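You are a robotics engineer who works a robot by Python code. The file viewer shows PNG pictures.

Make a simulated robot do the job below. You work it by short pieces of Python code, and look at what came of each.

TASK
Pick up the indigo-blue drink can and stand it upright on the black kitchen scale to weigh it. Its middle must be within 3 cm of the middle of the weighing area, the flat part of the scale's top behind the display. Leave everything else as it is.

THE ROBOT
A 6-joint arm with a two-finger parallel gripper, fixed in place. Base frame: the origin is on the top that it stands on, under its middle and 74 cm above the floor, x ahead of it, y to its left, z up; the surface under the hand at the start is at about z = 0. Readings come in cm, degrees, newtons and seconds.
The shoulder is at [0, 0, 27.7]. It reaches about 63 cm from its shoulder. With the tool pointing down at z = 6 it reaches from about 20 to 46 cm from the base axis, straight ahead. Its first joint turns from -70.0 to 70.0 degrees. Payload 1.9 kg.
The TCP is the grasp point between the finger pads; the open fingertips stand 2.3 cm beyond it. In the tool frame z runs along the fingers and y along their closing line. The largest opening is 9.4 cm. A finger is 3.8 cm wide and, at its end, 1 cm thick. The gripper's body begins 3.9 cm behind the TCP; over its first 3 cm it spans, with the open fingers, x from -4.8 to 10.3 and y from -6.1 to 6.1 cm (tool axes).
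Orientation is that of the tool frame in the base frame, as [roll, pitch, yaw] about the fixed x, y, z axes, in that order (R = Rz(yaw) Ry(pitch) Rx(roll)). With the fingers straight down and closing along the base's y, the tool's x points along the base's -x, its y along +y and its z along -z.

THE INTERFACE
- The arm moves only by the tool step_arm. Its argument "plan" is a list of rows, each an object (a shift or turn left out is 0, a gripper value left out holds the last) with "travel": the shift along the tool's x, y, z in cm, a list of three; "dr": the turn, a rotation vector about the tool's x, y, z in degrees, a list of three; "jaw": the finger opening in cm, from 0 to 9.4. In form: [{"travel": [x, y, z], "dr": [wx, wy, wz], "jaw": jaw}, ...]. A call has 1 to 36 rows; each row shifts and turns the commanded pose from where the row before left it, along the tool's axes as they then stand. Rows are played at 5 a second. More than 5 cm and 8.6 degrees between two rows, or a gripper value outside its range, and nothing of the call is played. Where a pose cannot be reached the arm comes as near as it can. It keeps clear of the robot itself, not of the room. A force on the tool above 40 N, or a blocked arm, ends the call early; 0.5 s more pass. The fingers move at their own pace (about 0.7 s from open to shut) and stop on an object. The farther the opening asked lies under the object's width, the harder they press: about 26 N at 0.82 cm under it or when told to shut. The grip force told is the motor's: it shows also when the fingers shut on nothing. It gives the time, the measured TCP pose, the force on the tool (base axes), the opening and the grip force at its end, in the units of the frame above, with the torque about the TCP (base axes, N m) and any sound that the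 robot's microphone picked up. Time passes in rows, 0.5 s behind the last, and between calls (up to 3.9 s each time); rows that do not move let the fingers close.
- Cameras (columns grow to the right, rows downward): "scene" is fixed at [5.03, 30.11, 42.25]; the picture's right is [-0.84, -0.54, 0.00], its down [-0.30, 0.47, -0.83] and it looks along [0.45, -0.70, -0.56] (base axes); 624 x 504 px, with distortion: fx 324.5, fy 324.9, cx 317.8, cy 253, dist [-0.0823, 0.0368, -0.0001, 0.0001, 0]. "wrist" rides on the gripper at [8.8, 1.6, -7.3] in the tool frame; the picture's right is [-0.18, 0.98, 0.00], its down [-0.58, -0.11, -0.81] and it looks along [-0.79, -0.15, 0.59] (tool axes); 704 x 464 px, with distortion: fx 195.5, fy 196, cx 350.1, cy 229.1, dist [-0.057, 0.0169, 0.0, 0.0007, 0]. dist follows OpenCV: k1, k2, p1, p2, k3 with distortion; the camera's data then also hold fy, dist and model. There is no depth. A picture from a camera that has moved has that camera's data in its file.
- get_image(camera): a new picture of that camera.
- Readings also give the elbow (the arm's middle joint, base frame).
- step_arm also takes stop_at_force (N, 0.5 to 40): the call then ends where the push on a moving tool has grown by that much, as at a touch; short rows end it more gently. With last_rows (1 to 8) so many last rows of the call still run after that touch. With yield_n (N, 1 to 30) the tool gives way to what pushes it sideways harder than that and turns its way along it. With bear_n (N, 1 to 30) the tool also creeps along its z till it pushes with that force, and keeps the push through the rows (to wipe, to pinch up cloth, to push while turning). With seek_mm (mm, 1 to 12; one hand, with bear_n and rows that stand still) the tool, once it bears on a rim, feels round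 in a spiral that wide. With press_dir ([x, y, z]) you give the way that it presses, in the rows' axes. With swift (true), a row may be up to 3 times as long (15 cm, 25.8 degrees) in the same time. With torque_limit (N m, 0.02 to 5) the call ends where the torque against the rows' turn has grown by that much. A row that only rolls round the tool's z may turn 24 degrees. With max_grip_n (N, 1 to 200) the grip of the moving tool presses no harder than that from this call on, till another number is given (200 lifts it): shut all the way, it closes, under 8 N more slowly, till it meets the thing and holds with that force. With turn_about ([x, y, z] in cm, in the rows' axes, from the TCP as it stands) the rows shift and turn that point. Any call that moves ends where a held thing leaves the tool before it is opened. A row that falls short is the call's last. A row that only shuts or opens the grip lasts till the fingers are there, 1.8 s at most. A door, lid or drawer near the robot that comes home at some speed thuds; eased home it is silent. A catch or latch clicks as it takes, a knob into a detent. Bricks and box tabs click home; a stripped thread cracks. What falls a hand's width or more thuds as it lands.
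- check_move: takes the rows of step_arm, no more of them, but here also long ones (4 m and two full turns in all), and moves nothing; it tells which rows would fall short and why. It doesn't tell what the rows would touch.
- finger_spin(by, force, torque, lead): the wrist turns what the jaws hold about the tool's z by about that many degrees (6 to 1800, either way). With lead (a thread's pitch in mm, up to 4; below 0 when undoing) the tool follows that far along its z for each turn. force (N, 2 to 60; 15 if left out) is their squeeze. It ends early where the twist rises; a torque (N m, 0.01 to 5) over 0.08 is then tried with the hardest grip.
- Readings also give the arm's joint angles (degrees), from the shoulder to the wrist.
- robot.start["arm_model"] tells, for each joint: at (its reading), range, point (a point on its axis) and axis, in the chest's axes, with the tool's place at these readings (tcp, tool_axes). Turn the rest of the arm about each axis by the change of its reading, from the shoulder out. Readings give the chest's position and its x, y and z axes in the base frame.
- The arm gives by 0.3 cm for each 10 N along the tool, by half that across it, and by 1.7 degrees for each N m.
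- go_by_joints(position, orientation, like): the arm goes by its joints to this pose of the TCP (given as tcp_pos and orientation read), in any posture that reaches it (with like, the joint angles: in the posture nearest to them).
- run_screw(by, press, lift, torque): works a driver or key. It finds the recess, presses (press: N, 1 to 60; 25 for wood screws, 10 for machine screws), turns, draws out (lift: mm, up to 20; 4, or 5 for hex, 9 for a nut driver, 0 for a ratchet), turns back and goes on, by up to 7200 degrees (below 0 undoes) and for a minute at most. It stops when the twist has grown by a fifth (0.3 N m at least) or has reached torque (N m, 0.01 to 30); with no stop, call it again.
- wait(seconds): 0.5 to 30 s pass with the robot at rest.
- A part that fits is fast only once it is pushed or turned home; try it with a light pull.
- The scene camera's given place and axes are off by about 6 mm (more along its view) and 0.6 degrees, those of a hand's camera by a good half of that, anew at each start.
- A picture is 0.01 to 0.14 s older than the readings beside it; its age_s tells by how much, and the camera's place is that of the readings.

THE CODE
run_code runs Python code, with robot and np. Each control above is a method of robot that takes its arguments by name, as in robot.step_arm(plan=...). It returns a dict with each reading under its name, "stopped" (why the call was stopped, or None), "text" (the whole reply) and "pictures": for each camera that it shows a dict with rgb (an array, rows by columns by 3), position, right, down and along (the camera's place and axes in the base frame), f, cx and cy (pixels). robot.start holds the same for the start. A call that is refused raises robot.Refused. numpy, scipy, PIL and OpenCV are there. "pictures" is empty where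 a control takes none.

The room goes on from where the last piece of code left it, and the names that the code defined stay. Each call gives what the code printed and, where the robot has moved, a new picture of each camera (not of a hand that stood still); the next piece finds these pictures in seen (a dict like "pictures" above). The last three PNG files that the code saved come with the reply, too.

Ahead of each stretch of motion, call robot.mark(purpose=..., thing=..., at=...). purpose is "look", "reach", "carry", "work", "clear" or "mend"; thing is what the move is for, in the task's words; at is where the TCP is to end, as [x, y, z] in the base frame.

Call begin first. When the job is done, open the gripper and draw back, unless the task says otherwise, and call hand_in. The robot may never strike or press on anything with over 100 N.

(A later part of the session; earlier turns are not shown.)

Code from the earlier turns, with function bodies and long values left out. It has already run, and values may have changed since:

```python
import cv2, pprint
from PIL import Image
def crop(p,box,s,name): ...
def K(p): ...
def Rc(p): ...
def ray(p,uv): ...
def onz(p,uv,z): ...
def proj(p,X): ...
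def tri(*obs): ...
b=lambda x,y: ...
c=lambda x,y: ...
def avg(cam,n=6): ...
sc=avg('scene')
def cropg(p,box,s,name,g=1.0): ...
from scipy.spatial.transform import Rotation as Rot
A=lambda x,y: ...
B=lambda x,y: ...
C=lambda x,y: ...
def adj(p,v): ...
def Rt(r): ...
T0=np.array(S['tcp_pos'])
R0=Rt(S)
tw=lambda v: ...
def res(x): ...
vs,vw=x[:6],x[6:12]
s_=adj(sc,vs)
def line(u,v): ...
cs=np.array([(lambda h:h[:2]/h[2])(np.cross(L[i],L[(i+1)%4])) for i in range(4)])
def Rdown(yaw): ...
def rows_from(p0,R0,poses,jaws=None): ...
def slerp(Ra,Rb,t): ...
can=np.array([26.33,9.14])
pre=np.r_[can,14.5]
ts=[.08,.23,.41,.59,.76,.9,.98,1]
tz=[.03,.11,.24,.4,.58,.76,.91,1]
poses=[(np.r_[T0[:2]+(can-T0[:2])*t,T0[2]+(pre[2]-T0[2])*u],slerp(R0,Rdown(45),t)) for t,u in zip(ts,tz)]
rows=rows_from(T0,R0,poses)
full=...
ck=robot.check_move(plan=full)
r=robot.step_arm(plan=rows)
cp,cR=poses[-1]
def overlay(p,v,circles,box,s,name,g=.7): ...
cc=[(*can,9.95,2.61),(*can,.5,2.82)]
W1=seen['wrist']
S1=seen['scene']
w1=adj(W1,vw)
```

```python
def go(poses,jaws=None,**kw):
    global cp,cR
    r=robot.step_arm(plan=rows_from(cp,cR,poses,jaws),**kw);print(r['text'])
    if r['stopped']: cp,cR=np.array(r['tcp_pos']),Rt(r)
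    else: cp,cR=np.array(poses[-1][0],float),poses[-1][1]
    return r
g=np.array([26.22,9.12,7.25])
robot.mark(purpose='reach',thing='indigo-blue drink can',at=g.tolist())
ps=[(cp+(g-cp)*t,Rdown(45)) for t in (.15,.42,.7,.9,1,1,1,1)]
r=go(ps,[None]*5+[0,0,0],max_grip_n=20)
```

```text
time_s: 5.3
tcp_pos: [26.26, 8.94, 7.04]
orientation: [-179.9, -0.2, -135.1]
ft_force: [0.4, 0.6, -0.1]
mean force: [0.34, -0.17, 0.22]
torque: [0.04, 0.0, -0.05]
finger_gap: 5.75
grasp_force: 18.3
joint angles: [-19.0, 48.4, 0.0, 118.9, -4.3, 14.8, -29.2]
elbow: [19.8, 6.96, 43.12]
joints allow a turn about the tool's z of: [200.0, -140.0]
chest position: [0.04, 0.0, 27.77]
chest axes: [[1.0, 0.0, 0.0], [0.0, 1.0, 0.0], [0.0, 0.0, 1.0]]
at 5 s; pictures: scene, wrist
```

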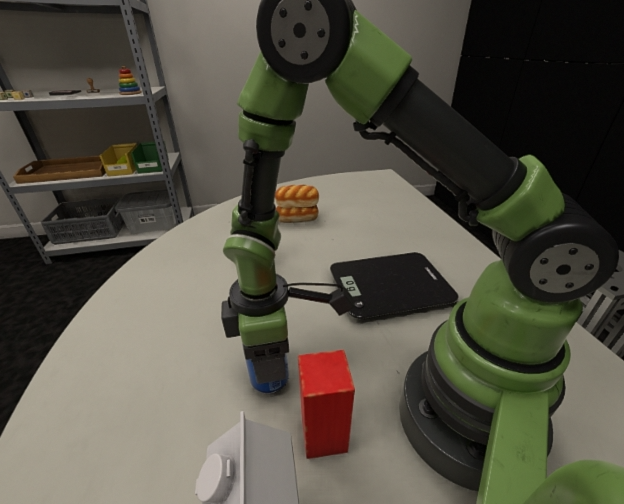

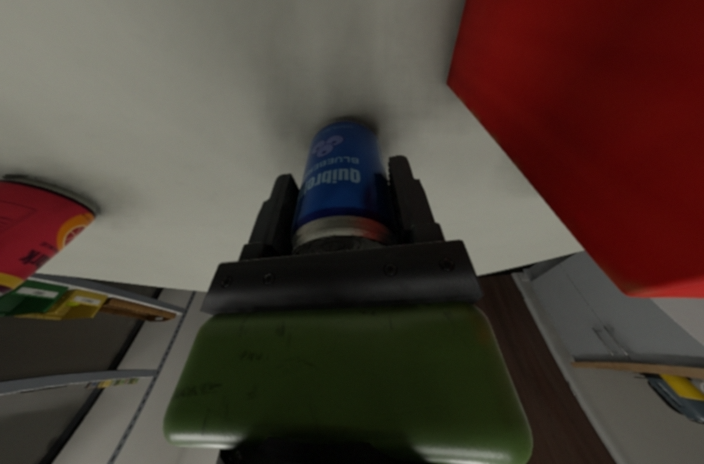

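```python
tgt=np.array([17.8,-22.15])
robot.mark(purpose='carry',thing='indigo-blue drink can',at=[17.8,-22.2,8.55])
a0,a1=np.degrees(np.arctan2(cp[1],cp[0])),np.degrees(np.arctan2(tgt[1],tgt[0]));r0,r1=np.linalg.norm(cp[:2]),np.linalg.norm(tgt)
ts=[0,0,.015,.06,.135,.23,.34,.45,.56,.67,.77,.86,.93,.975,.997,1,1]
zz=[7.8,9.1,10.6,12,13,13.6,13.9,14,14,14,13.9,13.6,13.1,12.4,11.5,10.7,10.3]
ps=[]
for t,z in zip(ts,zz):
    a=a0+(a1-a0)*t;rr=r0+(r1-r0)*t
    ps.append((np.array([rr*np.cos(np.radians(a)),rr*np.sin(np.radians(a)),z]),Rdown(45+(a-a0))))
print(robot.check_move(plan=rows_from(cp,cR,ps+[(np.r_[tgt,7.5],ps[-1][1])]))['text'])
r=go(ps)
```

```text
every row is in reach
time_s: 9.2
tcp_pos: [17.8, -22.14, 10.31]
orientation: [180.0, 0.0, 154.8]
ft_force: [0.3, -0.4, -3.0]
torque: [0.01, 0.0, 0.01]
finger_gap: 5.72
grasp_force: 18.2
joint angles: [51.2, 42.3, 0.0, 117.2, -6.0, 23.7, -32.1]
elbow: [12.07, -14.62, 45.02]
joints allow a turn about the tool's z of: [200.0, -140.0]
chest position: [0.04, 0.0, 27.77]
chest axes: [[1.0, 0.0, 0.0], [0.0, 1.0, 0.0], [0.0, 0.0, 1.0]]
at 9 s; pictures: scene, wrist
```

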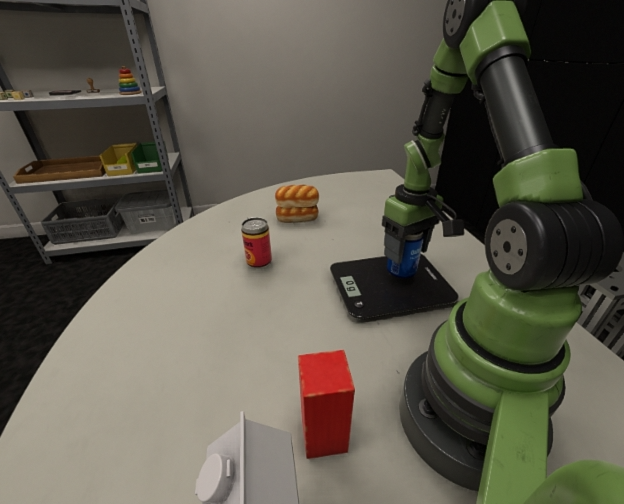

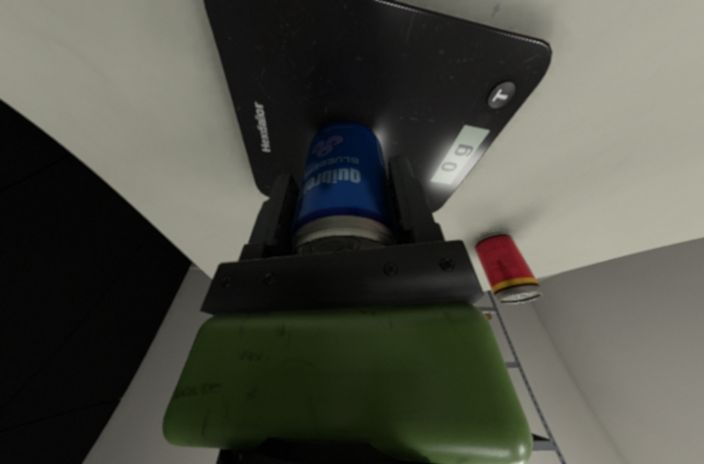

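```python
W2=seen['wrist'];w2=adj(W2,vw)
print('disp',tri((w2,(464,125)),(s_,A(417,598))),tri((w2,(490,130)),(s_,A(287,622))),'logo',tri((w2,(262,127)),(s_,A(1112,386))))
def topview(p,z,name,marks):
    xs=np.arange(38,0,-.04);ys=np.arange(-2,-40,-.04);X,Y=np.meshgrid(xs,ys,indexing='ij')
    Pc=(np.c_[X.ravel(),Y.ravel(),np.full(X.size,z)]-p['position'])@Rc(p);n=Pc[:,:2]/np.maximum(Pc[:,2:],1e-3);r2=(n**2).sum(1,keepdims=True)
    n=n*(1+p['dist'][0]*r2+p['dist'][1]*r2**2);uv=np.clip(n*[p['f'],p['fy']]+[p['cx'],p['cy']],-9999,9999).reshape(*X.shape,2).astype(np.float32)
    im=cv2.remap((255*(p['rgb']/255.)**.6).astype(np.uint8),uv[...,0],uv[...,1],cv2.INTER_CUBIC)
    for m in marks: cv2.drawMarker(im,(int((-2-m[1])/.04),int((38-m[0])/.04)),(255,0,255),cv2.MARKER_CROSS,20,2)
    Image.fromarray(im).save(name)
topview(w2,1.5,'a.png',[tgt,*cs]);topview(s_,1.5,'b.png',[tgt,*cs])
```

```text
disp (array([ 22.37, -13.51,   1.73]), [0.02, 0.02]) (array([ 24.19, -11.74,   1.58]), [0.03, 0.03]) logo (array([ 12.94, -26.57,   2.17]), [0.03, 0.03])
at 9 s; pictures: a.png, b.png
```

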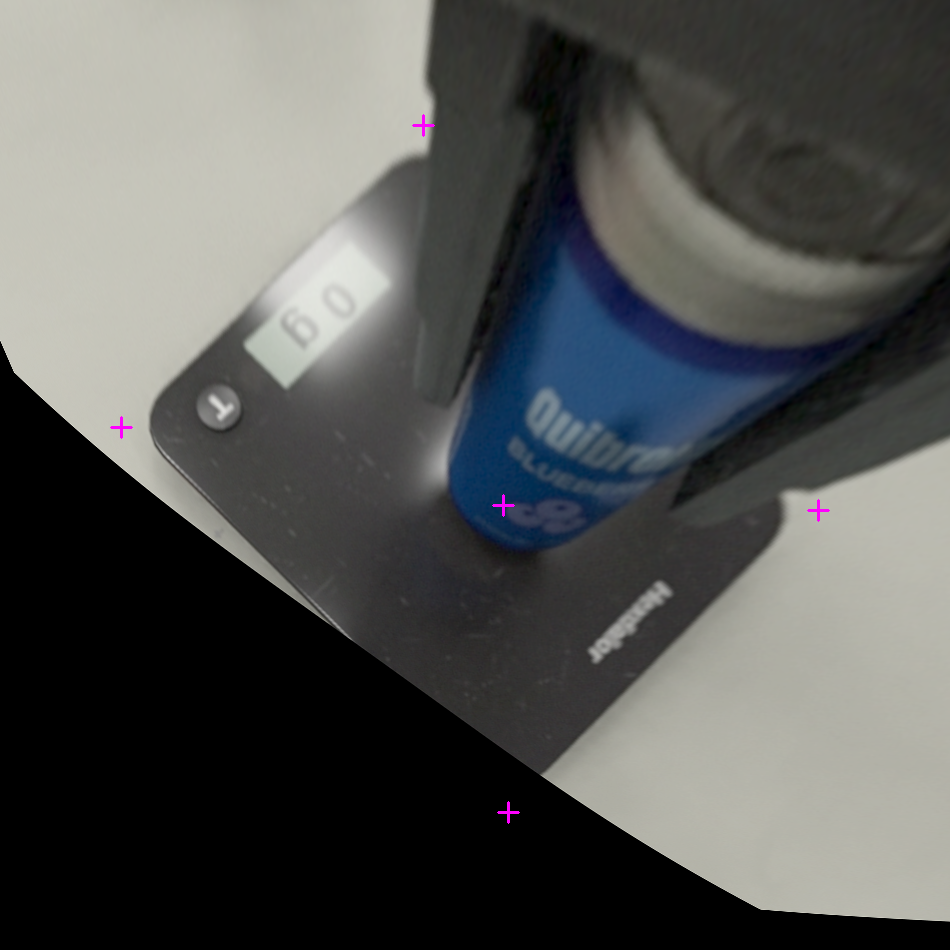

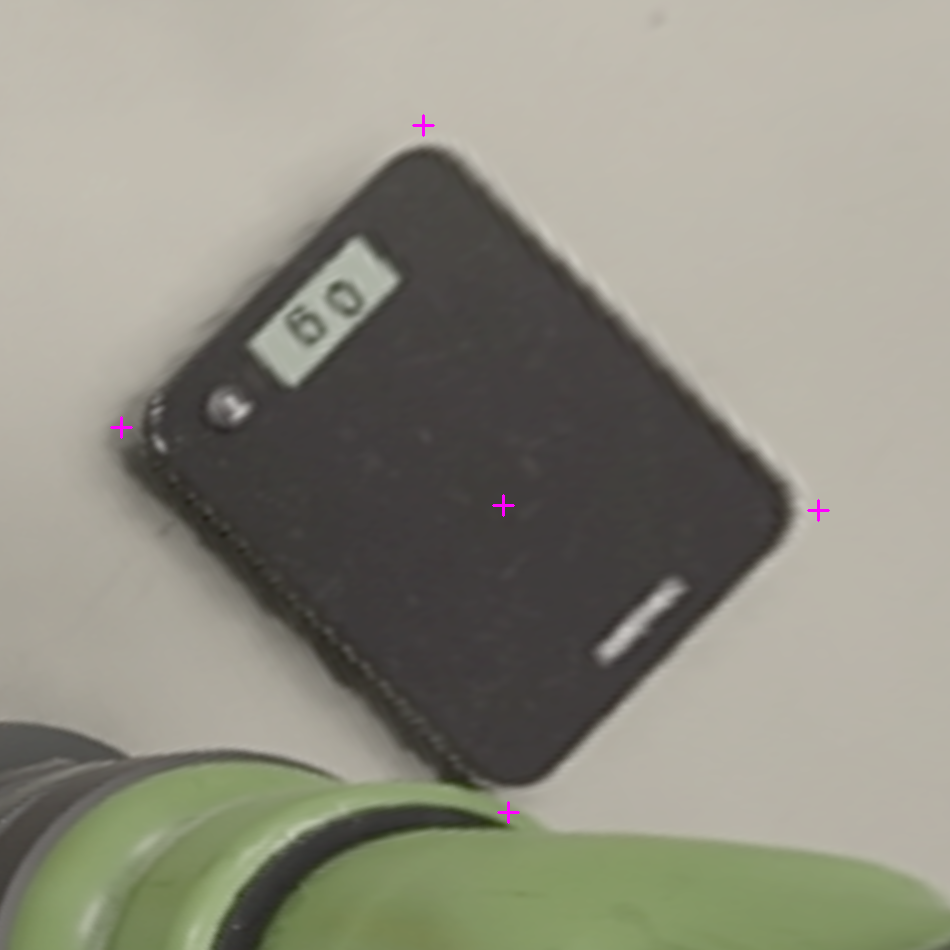

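```python
robot.mark(purpose='carry',thing='indigo-blue drink can',at=[17.8,-22.05,8.85])
zz=[9.9,9.55,9.3,9.12,8.97,8.82,8.67,8.52,8.37,8.22]
r=go([(np.array([17.8,-22.05 if i else -22.1,z]),cR) for i,z in enumerate(zz)],stop_at_force=2.5)
```

```text
time_s: 11.3
tcp_pos: [17.87, -22.16, 8.93]
orientation: [180.0, 0.0, 154.9]
ft_force: [-0.1, 0.3, -2.7]
torque: [0.02, 0.02, -0.03]
finger_gap: 5.72
grasp_force: 17.6
joint angles: [51.0, 45.1, 0.0, 117.3, -5.1, 20.3, -31.1]
elbow: [12.38, -15.34, 44.43]
joints allow a turn about the tool's z of: [200.0, -140.0]
chest position: [0.04, 0.0, 27.77]
chest axes: [[1.0, 0.0, 0.0], [0.0, 1.0, 0.0], [0.0, 0.0, 1.0]]
stopped in row 8: the force on the tool changed by as much as was asked; the commanded pose now lies on the row's line, as far along as the tool got
at 11 s; pictures: scene, wrist
```

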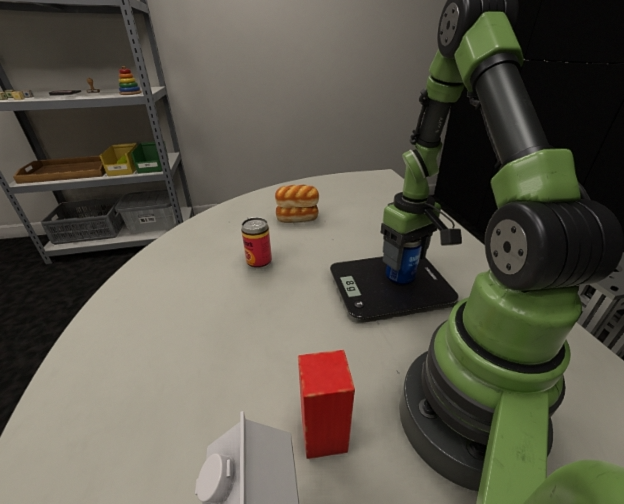

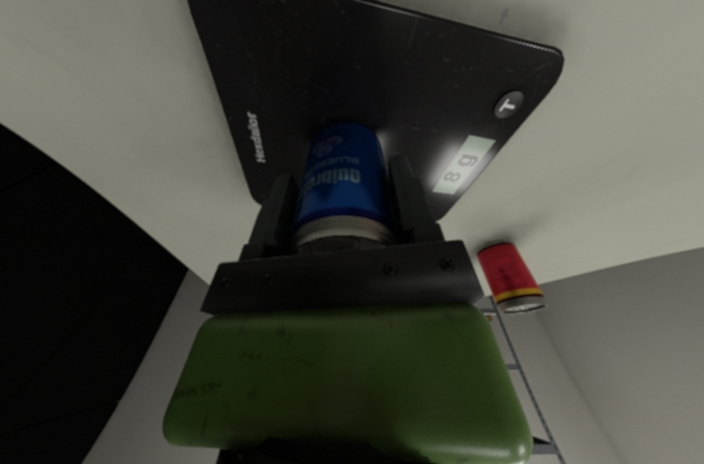

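```python
robot.mark(purpose='clear',thing='indigo-blue drink can',at=[17.87,-22.16,21])
z0=cp[2]
zz=[z0-.05,z0-.05,z0-.05,z0-.05,z0+.7,z0+2.4,z0+5,z0+7.8,z0+10.2,z0+11.6,21]
r=go([(np.r_[cp[:2],z],cR) for z in zz],[None,9.4]+[None]*9)
```

```text
time_s: 14.1
tcp_pos: [17.71, -22.05, 20.81]
orientation: [180.0, 0.0, 154.8]
ft_force: [0.1, -0.8, 0.2]
torque: [0.0, 0.0, 0.0]
finger_gap: 9.37
grasp_force: 0.0
joint angles: [51.1, 23.4, 0.0, 112.5, -13.5, 51.3, -39.5]
elbow: [7.95, -9.76, 50.39]
joints allow a turn about the tool's z of: [210.0, -130.0]
chest position: [0.04, 0.0, 27.77]
chest axes: [[1.0, 0.0, 0.0], [0.0, 1.0, 0.0], [0.0, 0.0, 1.0]]
at 14 s; pictures: scene, wrist
```

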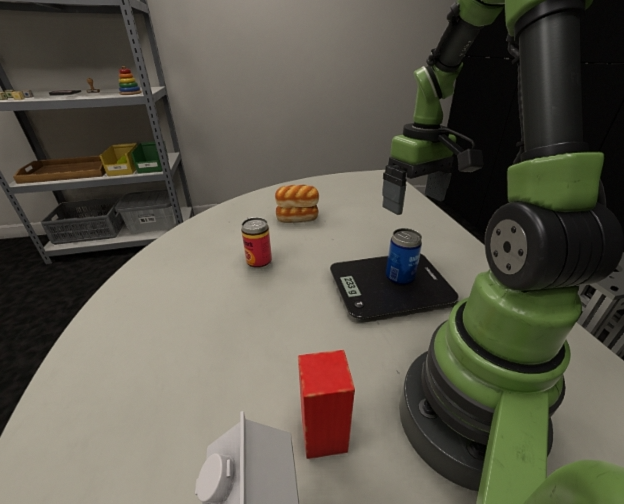

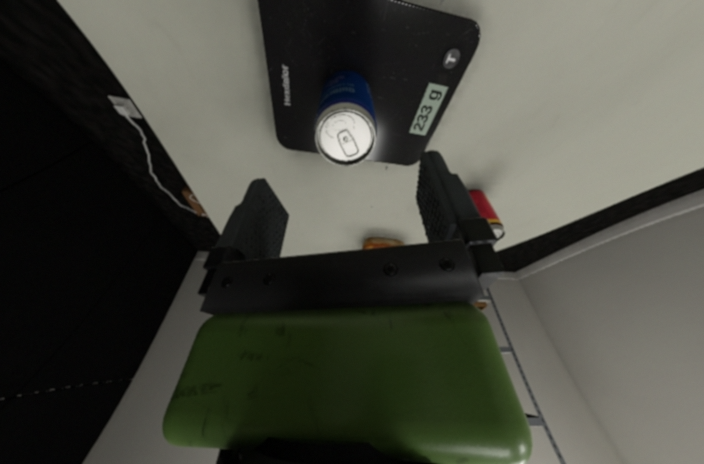

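```python
W3=avg('wrist',3);S3=avg('scene',3);w3=adj(W3,vw);s3=adj(S3,vs)
top=tri((w3,(345,137)),(s3,(406.5,236)));print('can top',top)
zs=1.85
L=[line((200,276),(900,178)),line((1060,222),(1360,575)),line((1300,684),(480,828)),line((270,730),(115,370))]
cs=np.array([(lambda h:h[:2]/h[2])(np.cross(L[i],L[(i+1)%4])) for i in range(4)])
mid=((cs[0]+cs[1])/2+(onz(s_,A(317,406),zs)+onz(s_,A(417,598),zs))[:2]/2)/2
print('area middle',mid,'off',np.linalg.norm(top[0][:2]-mid))
overlay(W3,vw,[(*mid,1.85+9.9,2.6),(*mid,1.85,2.85)],(240,0,500,190),5,'a.png')
Image.fromarray(np.hstack([sc['rgb'][170:,180:480],S3['rgb'][170:,180:480]])).resize((1500,835),Image.BICUBIC).save('b.png')
```

```text
can top (array([ 18.02, -22.04,  11.57]), [0.06, 0.06])
area middle [ 17.98126421 -21.75323367] off 0.28937067877662886
at 14 s; pictures: a.png, b.png
```

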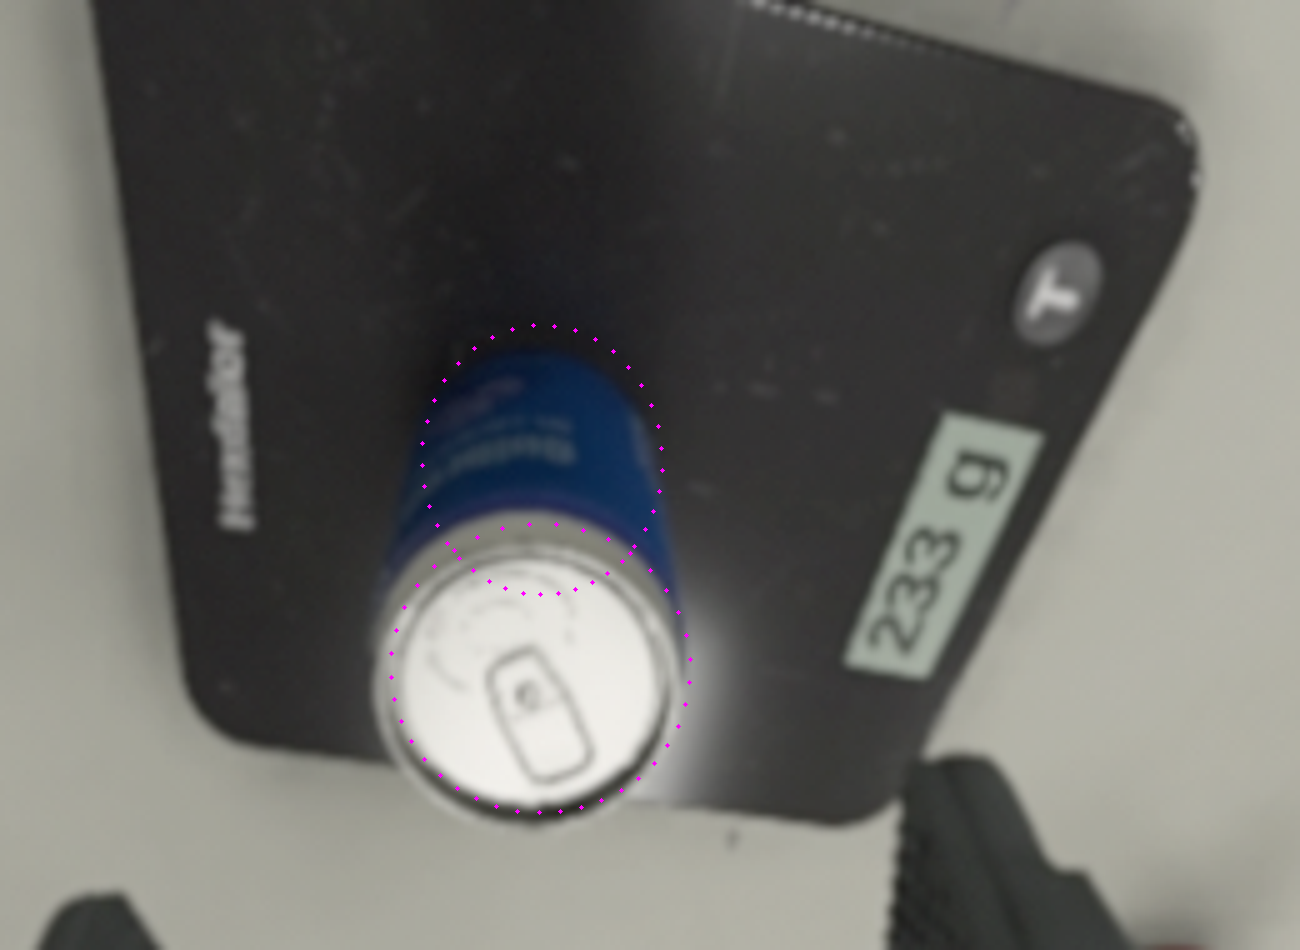

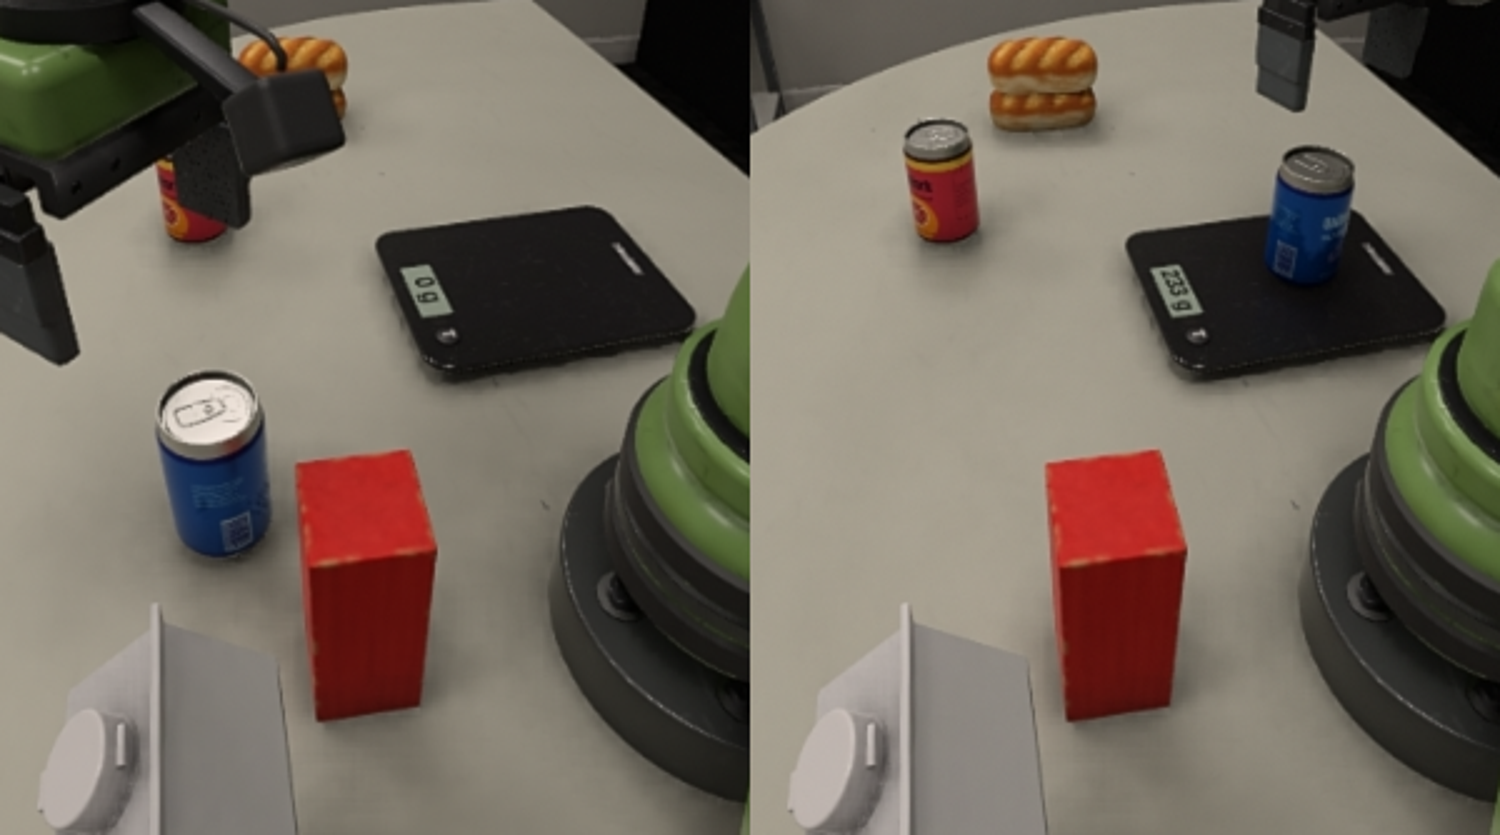

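Request:
hand_in()

```text
Handed in.
```

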